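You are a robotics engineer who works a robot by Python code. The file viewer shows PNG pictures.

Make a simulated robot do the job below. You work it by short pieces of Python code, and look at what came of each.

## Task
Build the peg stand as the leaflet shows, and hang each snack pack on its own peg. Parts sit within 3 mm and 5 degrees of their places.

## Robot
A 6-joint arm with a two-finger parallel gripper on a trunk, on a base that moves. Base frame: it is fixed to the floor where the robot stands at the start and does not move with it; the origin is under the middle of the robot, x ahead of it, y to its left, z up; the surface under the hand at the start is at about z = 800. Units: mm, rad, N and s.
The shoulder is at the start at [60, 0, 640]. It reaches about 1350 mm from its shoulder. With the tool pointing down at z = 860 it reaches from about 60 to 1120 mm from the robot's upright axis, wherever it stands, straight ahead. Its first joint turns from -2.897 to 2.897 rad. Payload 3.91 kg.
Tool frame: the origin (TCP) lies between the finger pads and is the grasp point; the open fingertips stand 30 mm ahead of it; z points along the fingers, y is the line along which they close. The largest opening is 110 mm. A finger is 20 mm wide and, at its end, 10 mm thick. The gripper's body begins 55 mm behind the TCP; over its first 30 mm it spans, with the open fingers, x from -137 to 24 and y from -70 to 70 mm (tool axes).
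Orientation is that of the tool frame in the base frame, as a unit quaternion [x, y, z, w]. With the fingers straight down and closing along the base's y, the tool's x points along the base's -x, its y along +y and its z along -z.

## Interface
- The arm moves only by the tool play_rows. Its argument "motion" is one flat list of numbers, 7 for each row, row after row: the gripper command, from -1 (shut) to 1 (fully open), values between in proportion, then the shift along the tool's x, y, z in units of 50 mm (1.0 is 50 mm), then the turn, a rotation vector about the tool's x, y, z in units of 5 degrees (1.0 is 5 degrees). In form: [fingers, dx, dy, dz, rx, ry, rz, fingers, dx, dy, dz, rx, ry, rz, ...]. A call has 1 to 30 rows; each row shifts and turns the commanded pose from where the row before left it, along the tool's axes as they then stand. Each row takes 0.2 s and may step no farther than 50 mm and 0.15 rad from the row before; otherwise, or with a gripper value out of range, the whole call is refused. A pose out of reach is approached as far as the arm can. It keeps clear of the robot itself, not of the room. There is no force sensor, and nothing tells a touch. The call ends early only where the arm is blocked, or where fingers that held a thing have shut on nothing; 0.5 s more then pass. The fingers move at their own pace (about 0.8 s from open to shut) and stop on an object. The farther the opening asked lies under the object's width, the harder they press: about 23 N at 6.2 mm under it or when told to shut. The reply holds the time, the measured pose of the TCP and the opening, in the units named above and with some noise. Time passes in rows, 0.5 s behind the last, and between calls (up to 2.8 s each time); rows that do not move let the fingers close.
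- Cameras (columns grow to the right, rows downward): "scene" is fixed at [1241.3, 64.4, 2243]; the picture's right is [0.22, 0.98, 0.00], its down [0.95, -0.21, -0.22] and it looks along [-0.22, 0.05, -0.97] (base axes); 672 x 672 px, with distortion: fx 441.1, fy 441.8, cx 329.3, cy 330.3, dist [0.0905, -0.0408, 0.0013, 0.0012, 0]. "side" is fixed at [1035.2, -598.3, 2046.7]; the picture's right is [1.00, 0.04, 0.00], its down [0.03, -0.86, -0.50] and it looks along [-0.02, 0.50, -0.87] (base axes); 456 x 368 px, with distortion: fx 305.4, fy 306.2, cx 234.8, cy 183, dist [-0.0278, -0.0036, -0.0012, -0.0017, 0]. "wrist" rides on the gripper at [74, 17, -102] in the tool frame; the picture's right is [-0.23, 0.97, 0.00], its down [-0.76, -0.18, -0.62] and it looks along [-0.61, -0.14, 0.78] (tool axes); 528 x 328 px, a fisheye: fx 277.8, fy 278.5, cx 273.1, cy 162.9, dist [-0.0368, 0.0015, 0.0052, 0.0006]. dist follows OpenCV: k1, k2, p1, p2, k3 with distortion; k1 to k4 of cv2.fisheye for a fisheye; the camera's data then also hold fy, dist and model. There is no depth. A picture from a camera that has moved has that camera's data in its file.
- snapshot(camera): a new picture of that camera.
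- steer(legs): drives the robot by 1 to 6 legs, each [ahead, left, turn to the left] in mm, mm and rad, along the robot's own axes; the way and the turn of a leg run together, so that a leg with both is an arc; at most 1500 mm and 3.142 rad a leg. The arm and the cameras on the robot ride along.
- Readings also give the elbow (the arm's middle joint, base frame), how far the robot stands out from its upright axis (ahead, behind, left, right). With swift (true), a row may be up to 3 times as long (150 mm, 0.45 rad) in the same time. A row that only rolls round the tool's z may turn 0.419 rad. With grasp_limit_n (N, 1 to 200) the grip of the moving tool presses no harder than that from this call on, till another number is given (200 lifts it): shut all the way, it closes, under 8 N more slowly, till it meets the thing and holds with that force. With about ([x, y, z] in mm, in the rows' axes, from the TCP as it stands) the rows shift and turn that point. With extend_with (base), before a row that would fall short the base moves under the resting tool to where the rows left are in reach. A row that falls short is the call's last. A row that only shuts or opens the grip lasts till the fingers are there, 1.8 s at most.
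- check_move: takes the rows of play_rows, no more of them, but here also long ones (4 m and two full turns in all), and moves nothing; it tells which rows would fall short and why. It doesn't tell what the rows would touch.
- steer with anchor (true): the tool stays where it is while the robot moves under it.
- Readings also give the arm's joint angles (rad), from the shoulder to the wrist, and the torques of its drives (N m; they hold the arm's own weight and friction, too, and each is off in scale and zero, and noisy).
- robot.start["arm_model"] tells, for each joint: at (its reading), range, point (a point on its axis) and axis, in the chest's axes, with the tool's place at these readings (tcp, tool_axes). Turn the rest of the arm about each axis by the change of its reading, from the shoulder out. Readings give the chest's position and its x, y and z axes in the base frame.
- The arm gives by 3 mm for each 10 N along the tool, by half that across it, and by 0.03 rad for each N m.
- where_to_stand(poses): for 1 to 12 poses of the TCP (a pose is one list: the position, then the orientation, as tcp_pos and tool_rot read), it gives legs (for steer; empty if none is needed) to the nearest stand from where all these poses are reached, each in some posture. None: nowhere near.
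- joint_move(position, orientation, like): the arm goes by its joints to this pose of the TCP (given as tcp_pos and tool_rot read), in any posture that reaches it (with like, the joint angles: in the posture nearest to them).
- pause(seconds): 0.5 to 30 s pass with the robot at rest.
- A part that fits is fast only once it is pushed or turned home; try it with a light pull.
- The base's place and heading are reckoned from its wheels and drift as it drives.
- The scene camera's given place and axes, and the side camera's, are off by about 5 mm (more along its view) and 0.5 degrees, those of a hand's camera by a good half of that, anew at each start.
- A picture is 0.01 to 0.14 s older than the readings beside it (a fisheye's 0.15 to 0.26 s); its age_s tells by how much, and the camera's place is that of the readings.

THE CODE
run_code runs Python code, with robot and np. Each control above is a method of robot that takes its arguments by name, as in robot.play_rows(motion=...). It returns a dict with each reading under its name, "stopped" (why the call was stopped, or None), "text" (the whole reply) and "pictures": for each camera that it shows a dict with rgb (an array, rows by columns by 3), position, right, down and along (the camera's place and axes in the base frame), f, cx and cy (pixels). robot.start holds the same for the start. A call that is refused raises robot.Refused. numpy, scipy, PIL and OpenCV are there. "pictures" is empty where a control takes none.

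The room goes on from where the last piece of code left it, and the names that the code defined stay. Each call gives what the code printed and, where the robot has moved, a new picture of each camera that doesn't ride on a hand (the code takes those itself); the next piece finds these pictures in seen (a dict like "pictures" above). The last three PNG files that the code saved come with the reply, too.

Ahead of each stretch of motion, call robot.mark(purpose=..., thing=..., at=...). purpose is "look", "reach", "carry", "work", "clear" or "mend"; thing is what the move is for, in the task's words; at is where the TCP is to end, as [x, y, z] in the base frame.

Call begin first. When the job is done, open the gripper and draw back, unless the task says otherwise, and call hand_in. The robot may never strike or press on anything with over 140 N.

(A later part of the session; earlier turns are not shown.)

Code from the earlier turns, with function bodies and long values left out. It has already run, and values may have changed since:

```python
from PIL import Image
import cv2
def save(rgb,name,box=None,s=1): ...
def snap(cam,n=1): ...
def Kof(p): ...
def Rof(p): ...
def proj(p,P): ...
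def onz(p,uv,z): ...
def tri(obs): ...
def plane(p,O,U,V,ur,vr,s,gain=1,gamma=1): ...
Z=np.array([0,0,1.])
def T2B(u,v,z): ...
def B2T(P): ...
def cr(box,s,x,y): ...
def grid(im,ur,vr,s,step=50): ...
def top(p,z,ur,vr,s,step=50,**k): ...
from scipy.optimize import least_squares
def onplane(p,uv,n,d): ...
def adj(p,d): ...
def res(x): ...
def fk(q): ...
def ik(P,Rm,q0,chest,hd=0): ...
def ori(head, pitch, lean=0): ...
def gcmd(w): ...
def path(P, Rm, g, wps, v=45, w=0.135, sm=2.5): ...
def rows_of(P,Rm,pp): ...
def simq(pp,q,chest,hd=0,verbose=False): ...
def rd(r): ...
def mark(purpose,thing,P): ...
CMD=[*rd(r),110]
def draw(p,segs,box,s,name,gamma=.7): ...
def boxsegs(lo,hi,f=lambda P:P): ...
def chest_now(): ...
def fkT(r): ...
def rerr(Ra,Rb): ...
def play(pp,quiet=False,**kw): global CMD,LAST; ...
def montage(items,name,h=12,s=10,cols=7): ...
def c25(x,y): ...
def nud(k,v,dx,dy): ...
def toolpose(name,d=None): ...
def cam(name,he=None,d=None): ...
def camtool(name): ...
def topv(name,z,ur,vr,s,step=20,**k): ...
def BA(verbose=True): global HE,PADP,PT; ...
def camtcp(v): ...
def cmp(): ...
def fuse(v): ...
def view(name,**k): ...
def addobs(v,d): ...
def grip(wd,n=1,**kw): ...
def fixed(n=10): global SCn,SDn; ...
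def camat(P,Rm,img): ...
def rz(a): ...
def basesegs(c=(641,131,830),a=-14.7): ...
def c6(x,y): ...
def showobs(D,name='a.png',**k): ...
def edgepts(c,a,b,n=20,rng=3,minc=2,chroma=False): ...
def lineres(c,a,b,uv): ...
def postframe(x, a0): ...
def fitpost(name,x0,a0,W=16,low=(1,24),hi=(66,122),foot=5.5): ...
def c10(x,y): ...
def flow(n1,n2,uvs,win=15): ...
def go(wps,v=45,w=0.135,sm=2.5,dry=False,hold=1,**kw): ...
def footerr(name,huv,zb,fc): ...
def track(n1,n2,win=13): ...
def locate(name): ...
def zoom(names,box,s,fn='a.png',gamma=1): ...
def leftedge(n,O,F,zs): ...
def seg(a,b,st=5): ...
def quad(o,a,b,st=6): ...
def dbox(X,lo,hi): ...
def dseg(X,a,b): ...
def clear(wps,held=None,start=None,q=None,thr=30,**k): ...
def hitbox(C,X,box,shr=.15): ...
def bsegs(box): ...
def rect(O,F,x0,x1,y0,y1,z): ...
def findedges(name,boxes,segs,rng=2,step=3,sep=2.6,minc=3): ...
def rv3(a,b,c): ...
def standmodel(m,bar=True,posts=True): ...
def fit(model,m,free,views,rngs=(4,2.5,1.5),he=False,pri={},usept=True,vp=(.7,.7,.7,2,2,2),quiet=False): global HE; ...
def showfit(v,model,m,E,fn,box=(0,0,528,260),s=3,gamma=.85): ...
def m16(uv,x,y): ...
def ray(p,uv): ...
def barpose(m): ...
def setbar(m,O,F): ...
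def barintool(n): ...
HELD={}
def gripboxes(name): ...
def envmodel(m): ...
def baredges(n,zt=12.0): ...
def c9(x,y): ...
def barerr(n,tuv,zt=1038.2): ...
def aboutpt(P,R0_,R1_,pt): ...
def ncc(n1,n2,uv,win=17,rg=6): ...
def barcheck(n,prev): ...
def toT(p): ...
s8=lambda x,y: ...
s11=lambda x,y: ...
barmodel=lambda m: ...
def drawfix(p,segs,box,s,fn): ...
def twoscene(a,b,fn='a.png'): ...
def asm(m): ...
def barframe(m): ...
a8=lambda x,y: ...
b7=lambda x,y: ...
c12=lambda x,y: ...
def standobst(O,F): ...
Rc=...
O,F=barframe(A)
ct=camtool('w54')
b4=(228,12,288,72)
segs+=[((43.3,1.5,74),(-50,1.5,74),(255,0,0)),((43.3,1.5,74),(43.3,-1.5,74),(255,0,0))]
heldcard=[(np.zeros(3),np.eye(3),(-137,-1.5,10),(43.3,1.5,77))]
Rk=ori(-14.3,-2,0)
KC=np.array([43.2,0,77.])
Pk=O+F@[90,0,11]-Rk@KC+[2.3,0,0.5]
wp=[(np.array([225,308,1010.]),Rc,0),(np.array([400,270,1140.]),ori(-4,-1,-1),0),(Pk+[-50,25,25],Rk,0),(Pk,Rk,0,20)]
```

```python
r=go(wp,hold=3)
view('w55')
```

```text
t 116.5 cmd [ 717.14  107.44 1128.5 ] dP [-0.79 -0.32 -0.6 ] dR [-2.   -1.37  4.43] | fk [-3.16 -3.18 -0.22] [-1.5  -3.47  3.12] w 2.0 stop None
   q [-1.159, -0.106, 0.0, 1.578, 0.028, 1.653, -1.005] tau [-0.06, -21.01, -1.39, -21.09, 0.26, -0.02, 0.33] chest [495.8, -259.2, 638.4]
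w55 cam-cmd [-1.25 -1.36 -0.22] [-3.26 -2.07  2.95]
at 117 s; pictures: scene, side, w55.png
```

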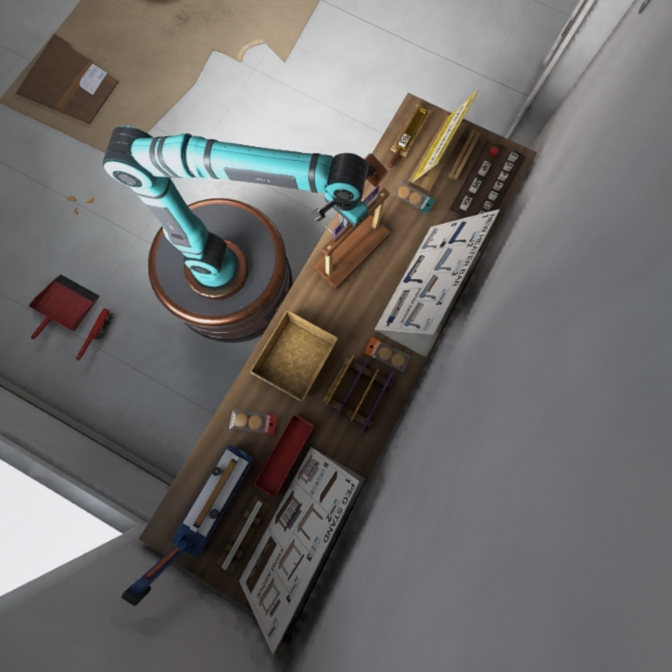

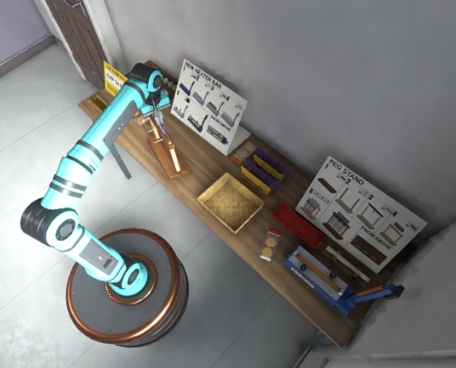

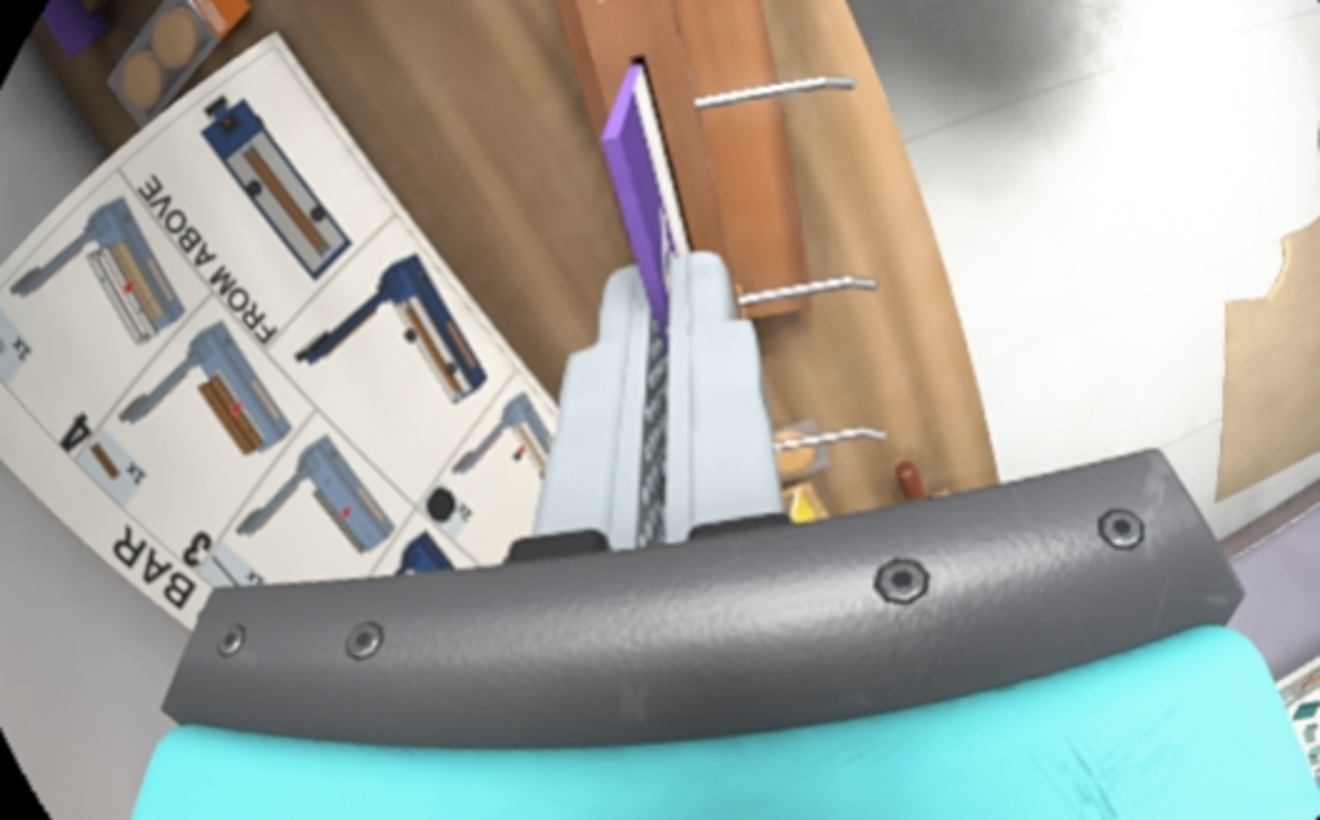

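```python
c5=cam('w55'); P,Rm=toolpose('w55'); print(P)
save(c5['rgb'],'a.png',(225,0,305,110),9)
save(c5['rgb'],'b.png',(240,12,270,42),30)
def slotcheck(nm,fn='c.png'):
    c=cam(nm); P,Rm=toolpose(nm); zt=O[2]
    a=P+Rm@KC; b=P+Rm@[-136.8,0,77]; print('corner heights',a[2]-zt,b[2]-zt)
    a0=np.r_[a[:2],zt]; ex=np.r_[(a-b)[:2],0]; ex/=np.linalg.norm(ex); ey=np.cross(Z,ex); G=np.array([ex,ey,Z]).T
    # rectified top view at bar-top level, card-aligned axes (x along card from right corner, y to the back)
    xs=np.arange(-110,30,.125); ys=np.arange(25,-25,-.125)
    X=a0+xs[None,:,None]*ex+ys[:,None,None]*ey; uv=proj(c,X.reshape(-1,3)).reshape(len(ys),len(xs),2).astype(np.float32)
    im=np.clip(cv2.remap(c['rgbf'].astype(np.float32),uv[...,0],uv[...,1],cv2.INTER_CUBIC),0,255).astype(np.uint8)
    im2=im.copy()
    for y in(-12,-2,2,12):
        for x in range(0,im.shape[1],16): cv2.line(im2,(x,int((25-y)*8)),(x+4,int((25-y)*8)),(0,255,0),1)
    for x in(1.3,-20,-90): cv2.line(im2,(int((x+110)*8),0),(int((x+110)*8),400),(0,255,255),1)
    Image.fromarray(np.vstack([im,im2])).save(fn); return c,a0,G
c,a0,G=slotcheck('w55')
```

```text
[ 716.13  106.61 1128.09]
corner heights 11.186005221155256 17.051964709902904
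at 117 s; pictures: a.png, b.png, c.png
```

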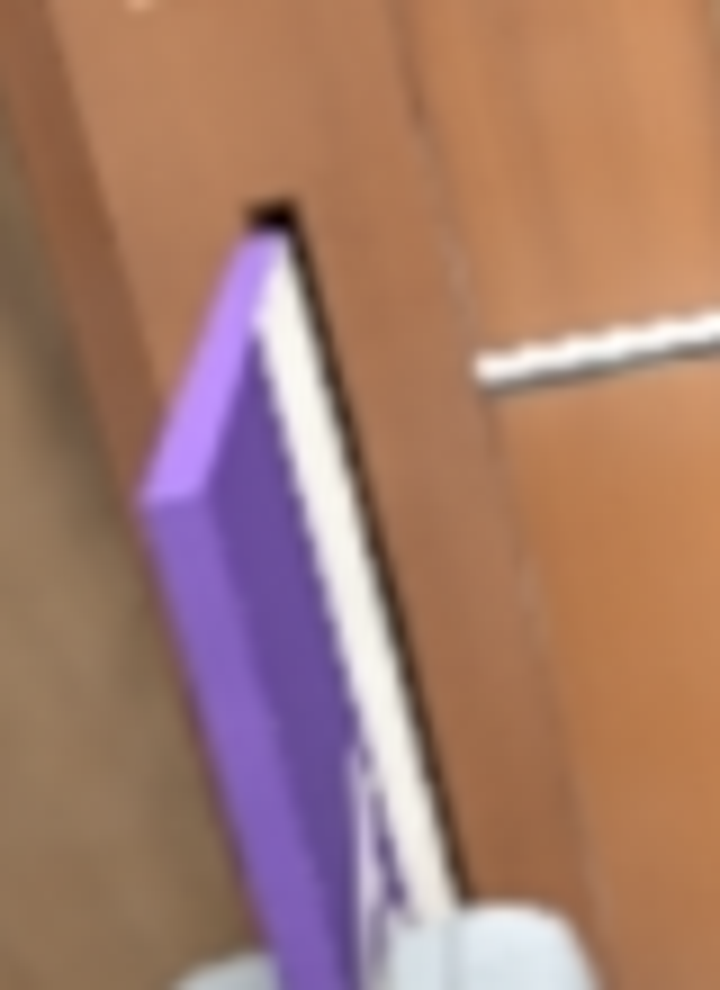

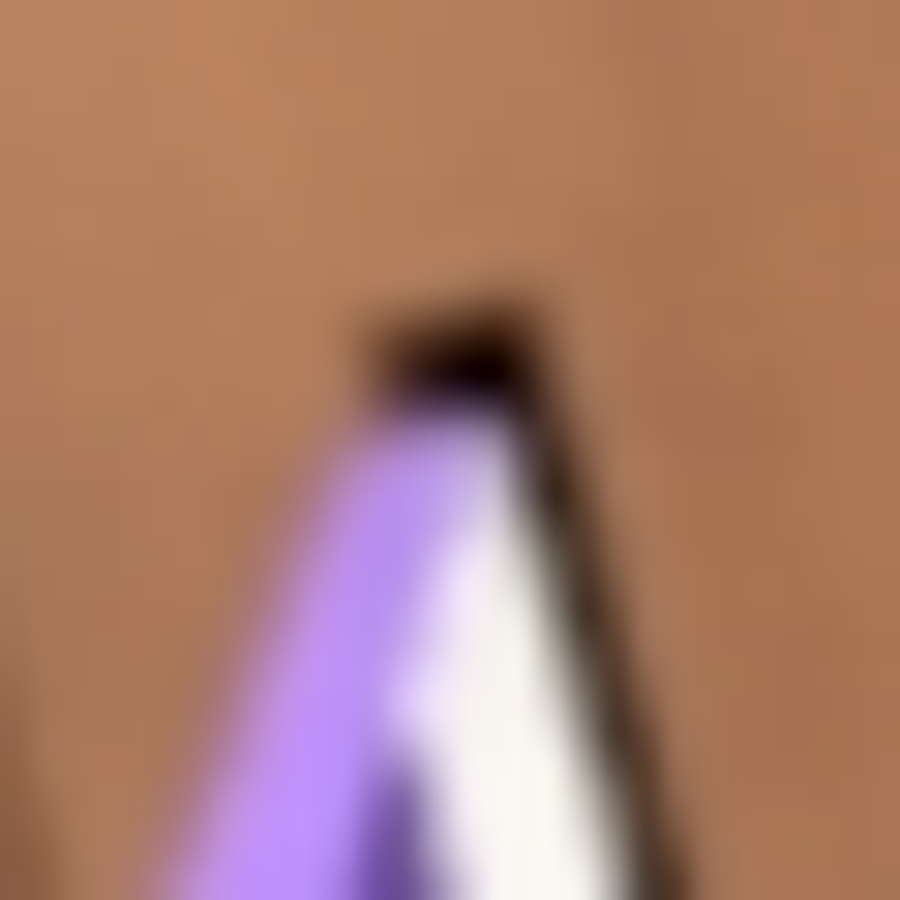

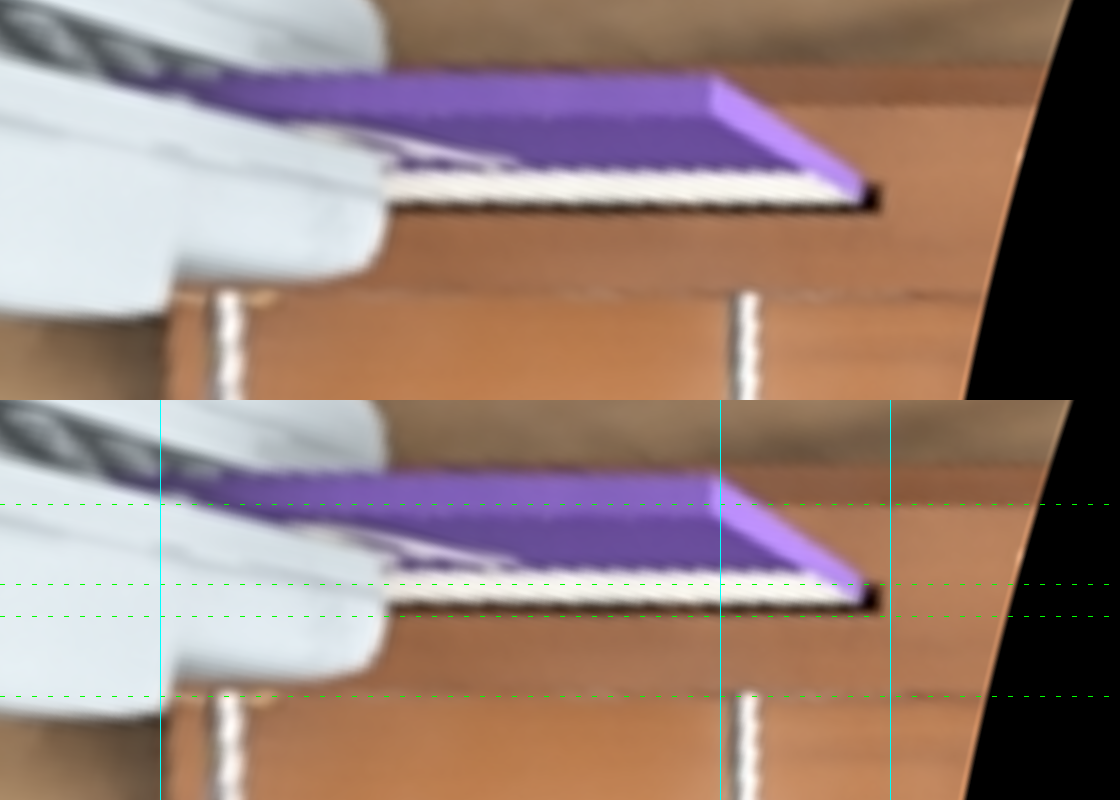

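```python
from scipy.special import erf
def prof(c,a0,G,x,ys,dx=3):
    X=a0+(x+np.linspace(-dx,dx,13))[None,:,None]*G[:,0]+ys[:,None,None]*G[:,1]; uv=proj(c,X.reshape(-1,3)).reshape(len(ys),13,2).astype(np.float32)
    return (cv2.remap(c['rgbf'].astype(np.float32),uv[...,0],uv[...,1],cv2.INTER_CUBIC)@[.299,.587,.114]).mean(1)
def band(c,a0,G,xs,y0=-4.5,y1=2.2):
    ys=np.arange(y0,y1,.05); out=[]
    for x in xs:
        p=prof(c,a0,G,x,ys); S=lambda e,s:.5*(1+erf((ys-e)/s/2**.5))
        o=least_squares(lambda q:q[2]*(1-S(q[0],q[4]))+q[3]*S(q[1],q[4])+10-p,[-1.6,-.4,110,230,.5]); out.append([x,*o.x,np.std(o.fun)])
    return np.array(out)
o=band(c,a0,G,np.arange(-56,-9,5)); print(o); print('slot edge',np.polyfit(o[:,0],o[:,1],1)*[1000,1],'card edge',np.polyfit(o[:,0],o[:,2],1)*[1000,1])
# predicted projected card edge
for x in(43.2,-10):
    X=P+Rm@[x,1.5,77]; Y=onz(c,proj(c,X),O[2]); print((Y-a0)@G)
bb=(240,12,270,42)
for p in[(358,322),(540,290),(450,310)]: print((onz(c,cr(bb,30,*p),O[2])-a0)@G)
# pegs
for p in[(700,103),(820,82),(742,300),(845,282),(778,444),(860,432)]: print((onz(c,c25(*p),O[2]-14.5)-a0)@G)
```

```text
[[-56.    -1.36  -0.2  106.37 228.01   0.66   1.3 ]
 [-51.    -1.41  -0.22 109.63 232.87   0.65   0.98]
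 [-46.    -1.44  -0.22 110.32 233.81   0.65   1.12]
 [-41.    -1.49  -0.29 111.26 235.31   0.62   0.74]
 [-36.    -1.57  -0.31 112.11 233.64   0.63   0.89]
 [-31.    -1.53  -0.28 112.48 234.1    0.61   1.3 ]
 [-26.    -1.47  -0.36 116.2  236.49   0.6    1.28]
 [-21.    -1.54  -0.4  120.86 235.94   0.6    0.9 ]
 [-16.    -1.56  -0.36 119.82 237.79   0.59   1.31]
 [-11.    -1.52  -0.4  118.87 237.25   0.58   1.79]]
slot edge [-3.44 -1.6 ] card edge [-4.68 -0.46]
[-2.16 -0.47  0.  ]
[-59.7  -0.3   0. ]
[0.44 2.13 0.  ]
[ 0.19 -1.9   0.  ]
[0.21 0.12 0.  ]
[-20.87 -12.66 -14.5 ]
[-20.89 -48.31 -14.5 ]
[-90.69 -12.19 -14.5 ]
[-90.88 -47.69 -14.5 ]
[-159.56  -15.05  -14.5 ]
[-161.08  -48.44  -14.5 ]
at 117 s; pictures: none, as the robot has not moved
```

```python
Rk2=ori(-14.4,-2,0); Pn=aboutpt(CMD[0],CMD[1],Rk2,KC)+G@[-1.3,.2,-9.5]
r=go([(Pn,Rk2,0)],v=6,hold=3)
view('w56',show=False); c,a0,G=slotcheck('w56'); save(c['rgb'],'b.png',(240,12,270,42),30); save(c['rgb'],'a.png',(225,0,305,110),9)
```

```text
t 118.2 cmd [ 715.95  108.02 1119.  ] dP [-0.73 -0.97  0.2 ] dR [-2.   -1.37  6.17] | fk [-2.52 -2.22  1.17] [-0.61 -3.11  3.52] w 2.0 stop None
   q [-1.159, -0.106, 0.0, 1.593, 0.028, 1.637, -1.004] tau [0.0, -20.79, -1.23, -21.69, 0.31, 0.12, 0.3] chest [495.8, -259.2, 638.4]
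w56 cam-cmd [-1.21  0.26  1.21] [-1.01 -1.39  4.84]
corner heights 2.774993561999281 8.749324854870792
at 118 s; pictures: scene, side, c.png, b.png, a.png
```

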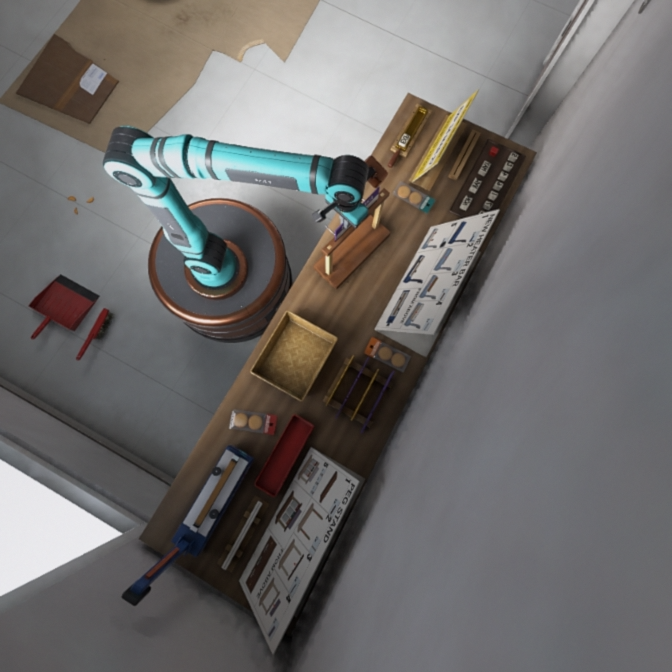

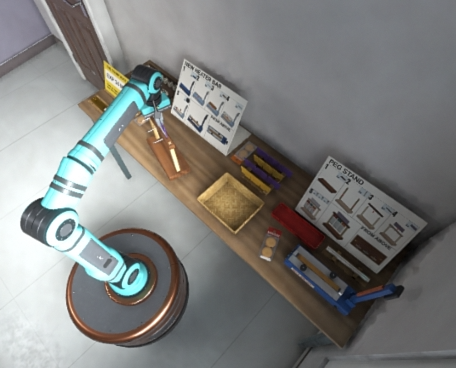

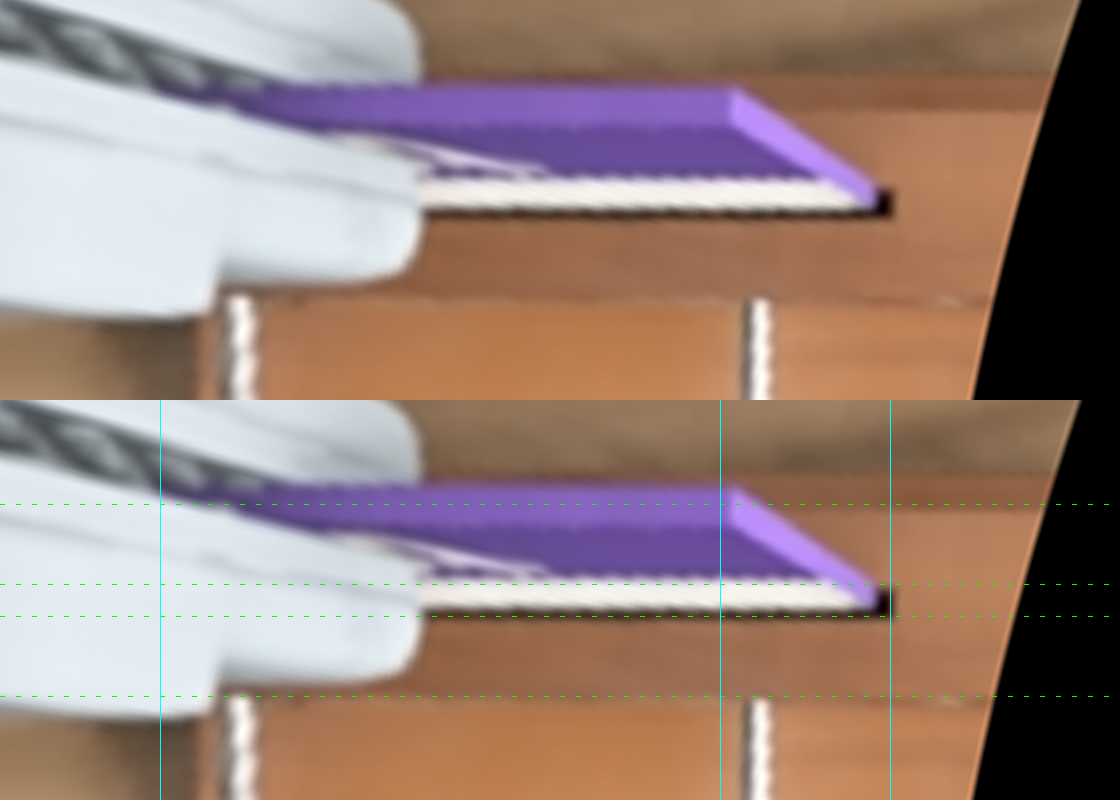

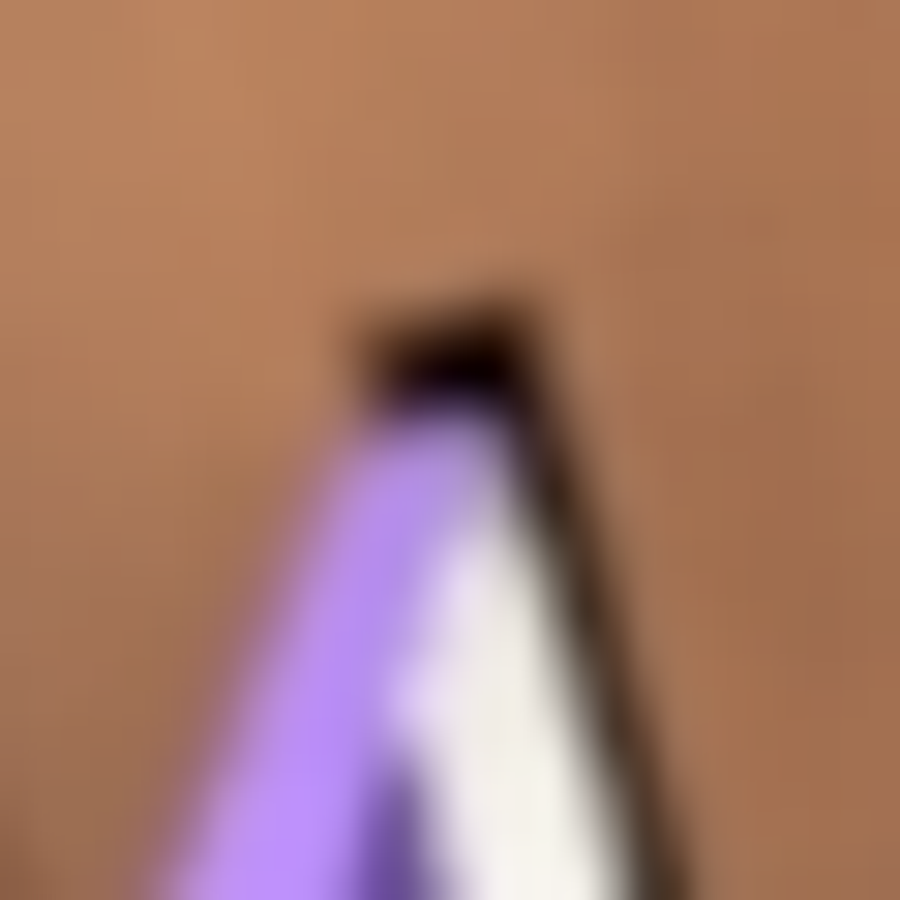

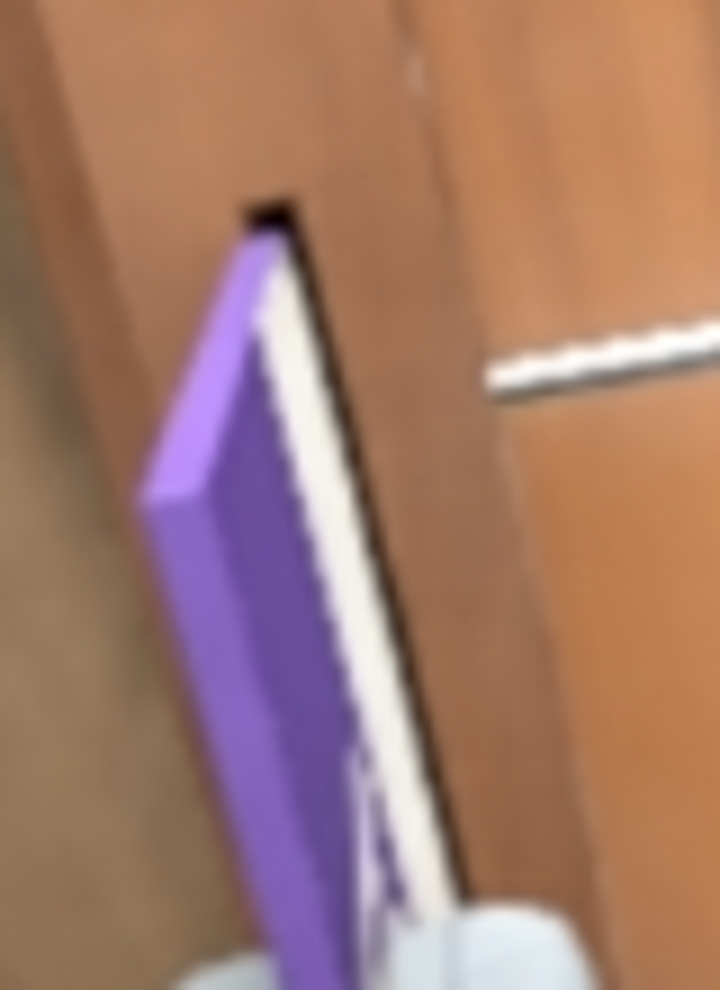

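```python
o=band(c,a0,G,np.arange(-52,-7,5),-5,1.2); print(o); print('slot edge',np.polyfit(o[:,0],o[:,1],1)*[1000,1],'card edge',np.polyfit(o[:,0],o[:,2],1)*[1000,1])
ys=np.arange(-5,5,.05)
for x in(0.3,0.7,1.1):
    p=prof(c,a0,G,x,ys,.2); d=np.clip(np.r_[p[:20],p[-20:]].mean()-p,0,None); print(x,(d*ys).sum()/d.sum(), ys[d>d.max()/2][[0,-1]])
```

```text
[[-52.    -2.13  -0.99 103.59 228.98   0.63   1.57]
 [-47.    -2.16  -0.98 105.91 231.56   0.61   1.01]
 [-42.    -2.19  -1.01 106.84 231.56   0.61   1.11]
 [-37.    -2.23  -1.07 108.77 232.64   0.6    0.67]
 [-32.    -2.3   -1.08 108.1  232.93   0.6    0.87]
 [-27.    -2.19  -1.06 109.7  232.9    0.57   1.64]
 [-22.    -2.2   -1.15 113.17 233.44   0.56   1.44]
 [-17.    -2.3   -1.15 114.28 233.63   0.57   1.03]
 [-12.    -2.27  -1.15 114.54 234.55   0.56   1.44]]
slot edge [-3.3  -2.32] card edge [-4.72 -1.22]
0.3 -0.5757246669329984 [-2.1  1.1]
0.7 -0.5700702604226323 [-2.15  1.15]
1.1 -0.6027219098444866 [-2.25  1.2 ]
at 118 s; pictures: none, as the robot has not moved
```

```python
P0=CMD[0].copy(); Rk3=ori(-14.45,-2,0); P0=aboutpt(P0,CMD[1],Rk3,KC)
r=go([(P0+G@[0,-.5,-.3],Rk3,0,1),(P0+G@[0,-.55,-5.5],Rk3,0,2.5)],sm=1,hold=3)
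view('w57',show=False); c,a0,G=slotcheck('w57'); save(c['rgb'],'b.png',(240,12,270,42),30); save(c['rgb'],'a.png',(225,0,305,110),9)
```

```text
t 119.7 cmd [ 715.82  107.52 1113.5 ] dP [-0.69 -0.68  0.3 ] dR [-2.   -1.37  7.04] | fk [-3.06 -3.08  1.19] [ 1.28 -2.47  6.06] w 2.0 stop None
   q [-1.161, -0.11, 0.0, 1.607, 0.028, 1.625, -1.004] tau [0.3, -20.53, -1.36, -22.23, 0.39, 0.26, 0.37] chest [495.8, -259.2, 638.4]
w57 cam-cmd [-0.16  1.2  -0.25] [-2.17 -3.03  5.2 ]
corner heights -3.365293395409708 2.44069214185447
at 120 s; pictures: scene, side, c.png, b.png, a.png
```

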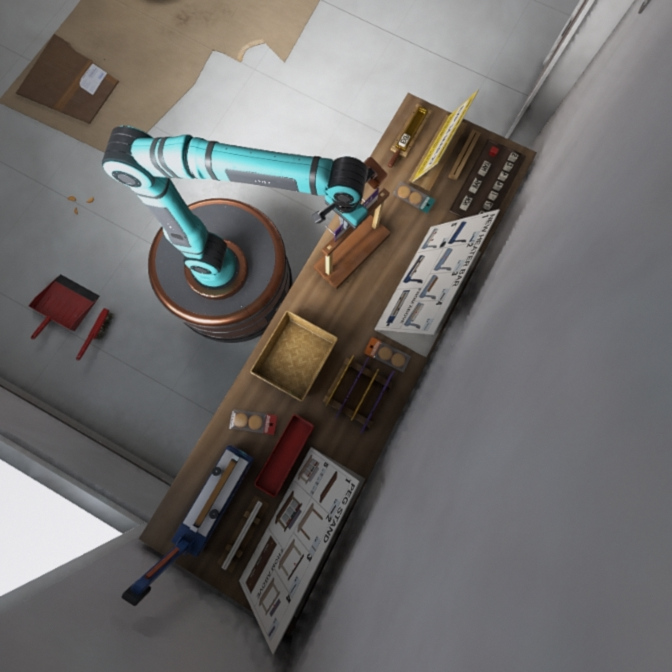

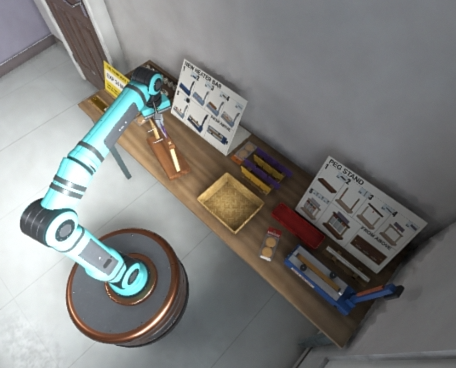

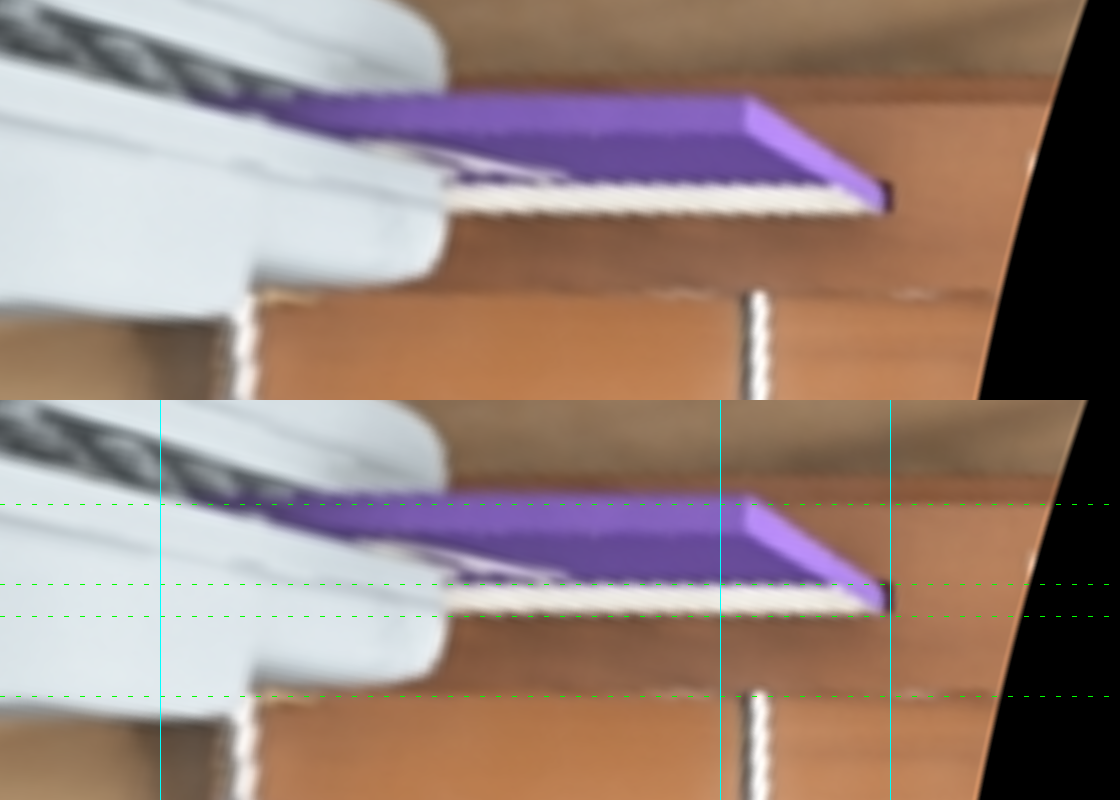

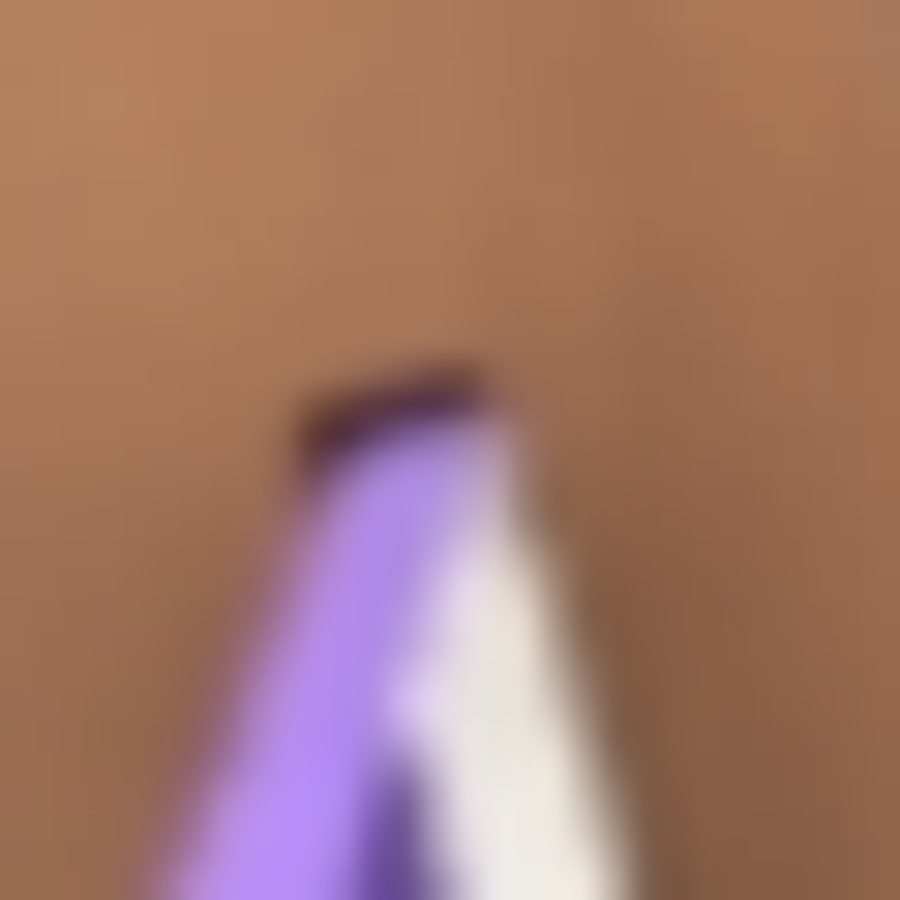

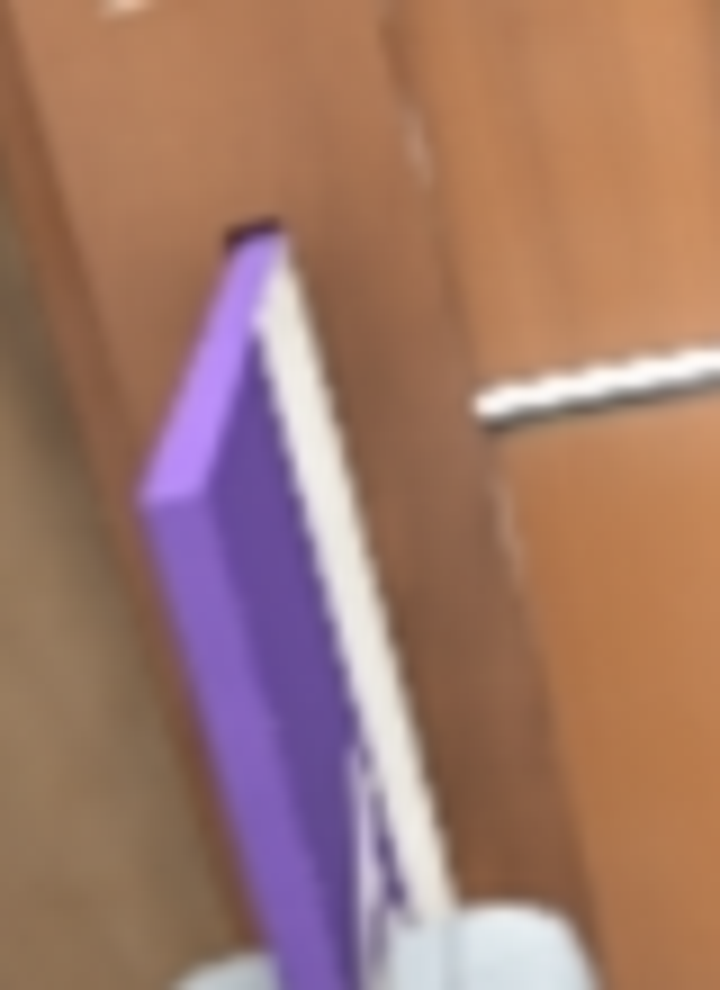

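```python
P0=CMD[0].copy(); Rk4=ori(-14.45,-.15,0); P1=aboutpt(P0,CMD[1],Rk4,KC)
r=go([(P0+G@[.5,.15,0],None,0,1),(P1+G@[.5,.15,-3],Rk4,0,1.2)],sm=1,hold=3)
view('w58',show=False); c,a0,G=slotcheck('w58'); zoom(['w57','w58'],(225,0,305,110),7)
```

```text
t 121.6 cmd [ 713.91  108.17 1109.15] dP [-1.97 -0.14  0.35] dR [4.71 0.81 0.77] | fk [-2.68 -3.24  0.62] [ 5.22 -3.92  0.16] w 2.0 stop None
   q [-1.175, -0.105, 0.0, 1.611, -0.002, 1.63, -0.986] tau [0.2, -20.79, -1.78, -21.8, 0.35, 0.1, 0.32] chest [495.8, -259.1, 638.4]
w58 cam-cmd [-2.34  1.3   0.15] [ 2.03 -3.89  1.61]
corner heights -6.2217140607479 -5.867433862702683
at 122 s; pictures: scene, side, c.png, a.png
```

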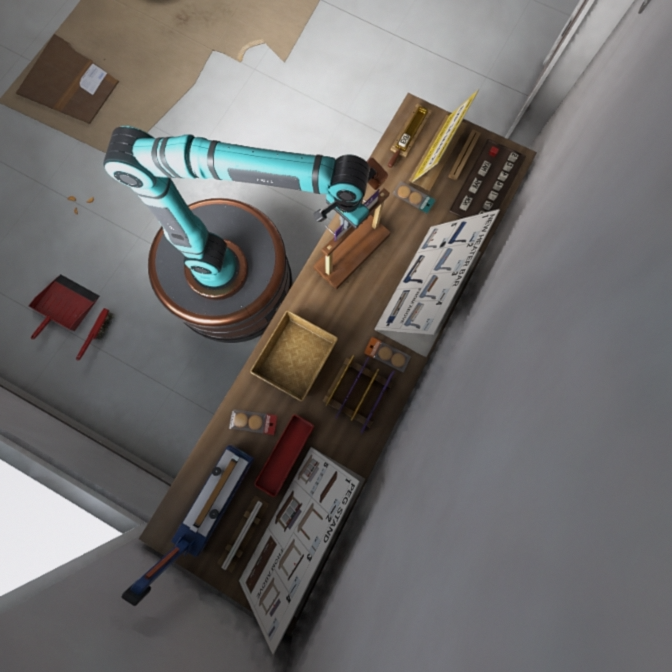

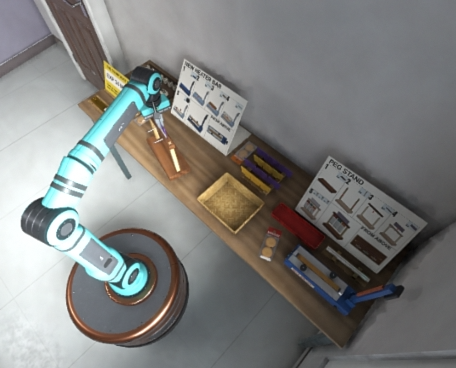

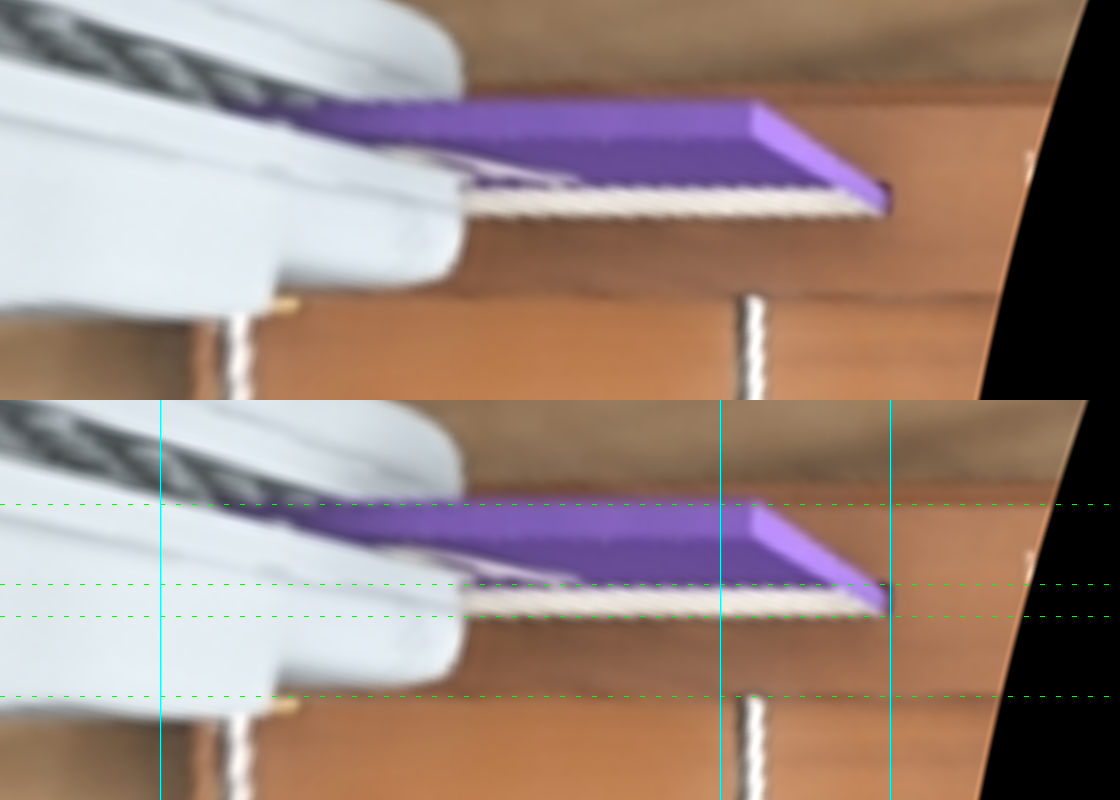

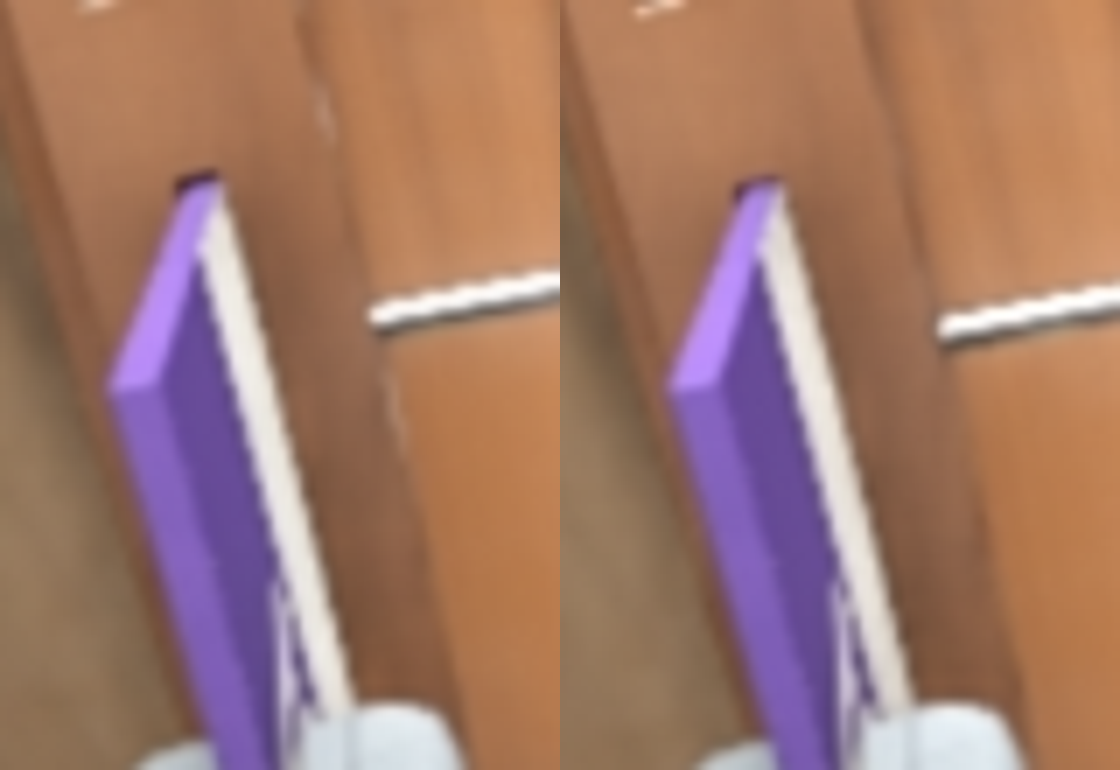

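```python
mark('work','header card',CMD[0]+[0,0,-9])
r=go([(CMD[0]+G@[-.2,0,-7],None,0,2.5)],sm=1,hold=2)
view('w59',show=False); c,a0,G=slotcheck('w59'); zoom(['w58','w59'],(225,0,305,110),7)
```

```text
t 122.9 cmd [ 713.72  108.22 1102.15] dP [-0.99  1.04 -0.85] dR [2.77 0.35 0.77] | fk [-2.7  -2.65 -0.04] [ 3.3  -4.61  2.19] w 2.0 stop None
   q [-1.175, -0.105, 0.0, 1.625, -0.002, 1.618, -0.988] tau [0.39, -21.37, -2.1, -21.61, 0.28, 0.07, 0.37] chest [495.8, -259.1, 638.4]
w59 cam-cmd [-0.49  0.11  1.19] [ 1.06 -4.23 -0.21]
corner heights -13.267972746742089 -13.049533205977923
at 123 s; pictures: scene, side, c.png, a.png
```

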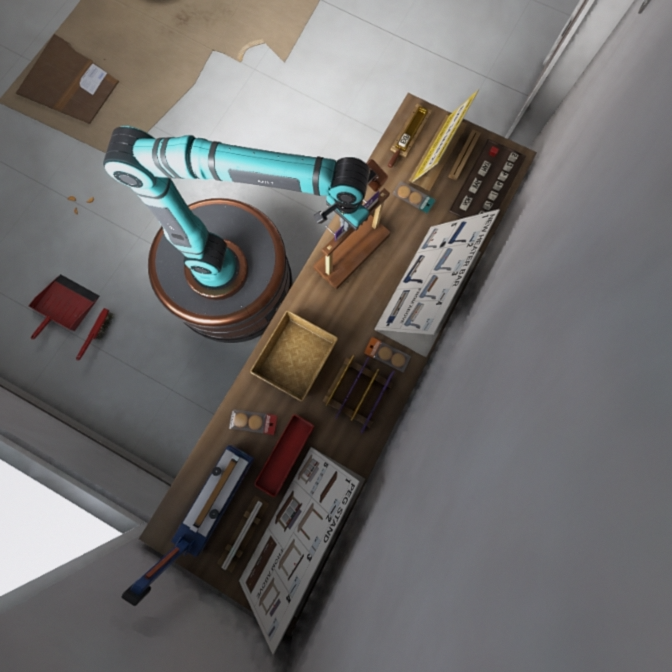

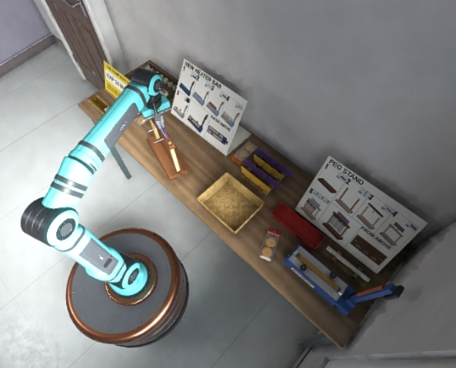

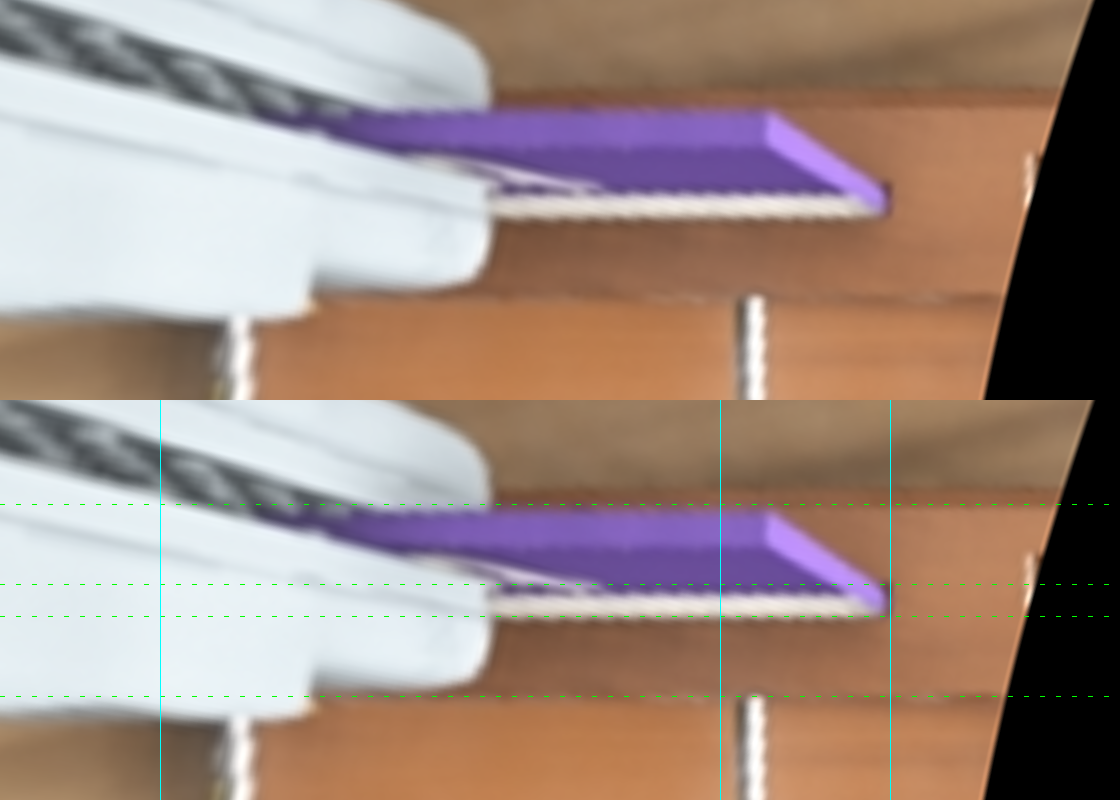

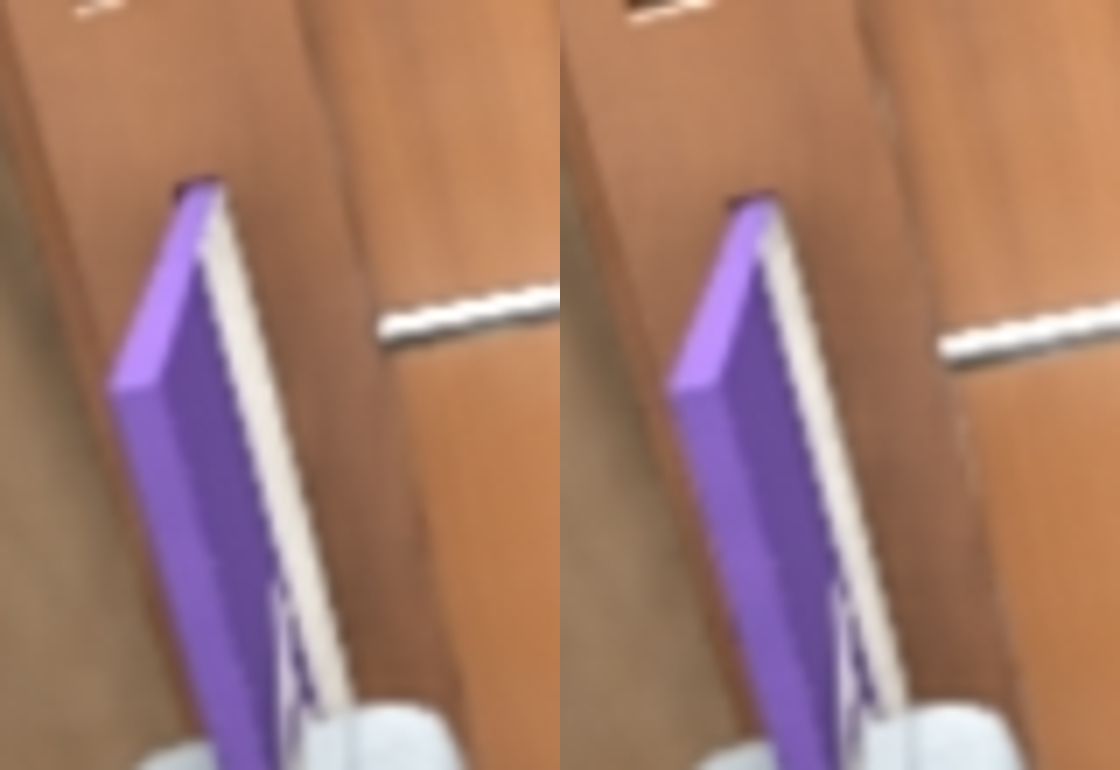

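```python
r=go([(CMD[0]+G@[0,0,-6],None,0,2.)],sm=1,hold=2)
view('w60',show=False); c,a0,G=slotcheck('w60'); zoom(['w59','w60'],(225,0,305,110),7)
```

```text
t 124.2 cmd [ 713.72  108.22 1096.15] dP [-0.17  0.56  4.55] dR [ 3.24 -1.6   0.77] | fk [-2.81 -3.28  5.09] [ 5.95 -4.78  1.15] w 2.0 stop None
   q [-1.176, -0.106, 0.0, 1.628, -0.003, 1.614, -0.986] tau [0.4, -15.17, -1.08, -17.9, 0.39, 0.14, 0.32] chest [495.7, -259.4, 638.4]
w60 cam-cmd [-3.06 -0.05  4.46] [ 3.53 -4.61 -1.2 ]
corner heights -14.904007283154783 -14.821866528113333
at 124 s; pictures: scene, side, c.png, a.png
```

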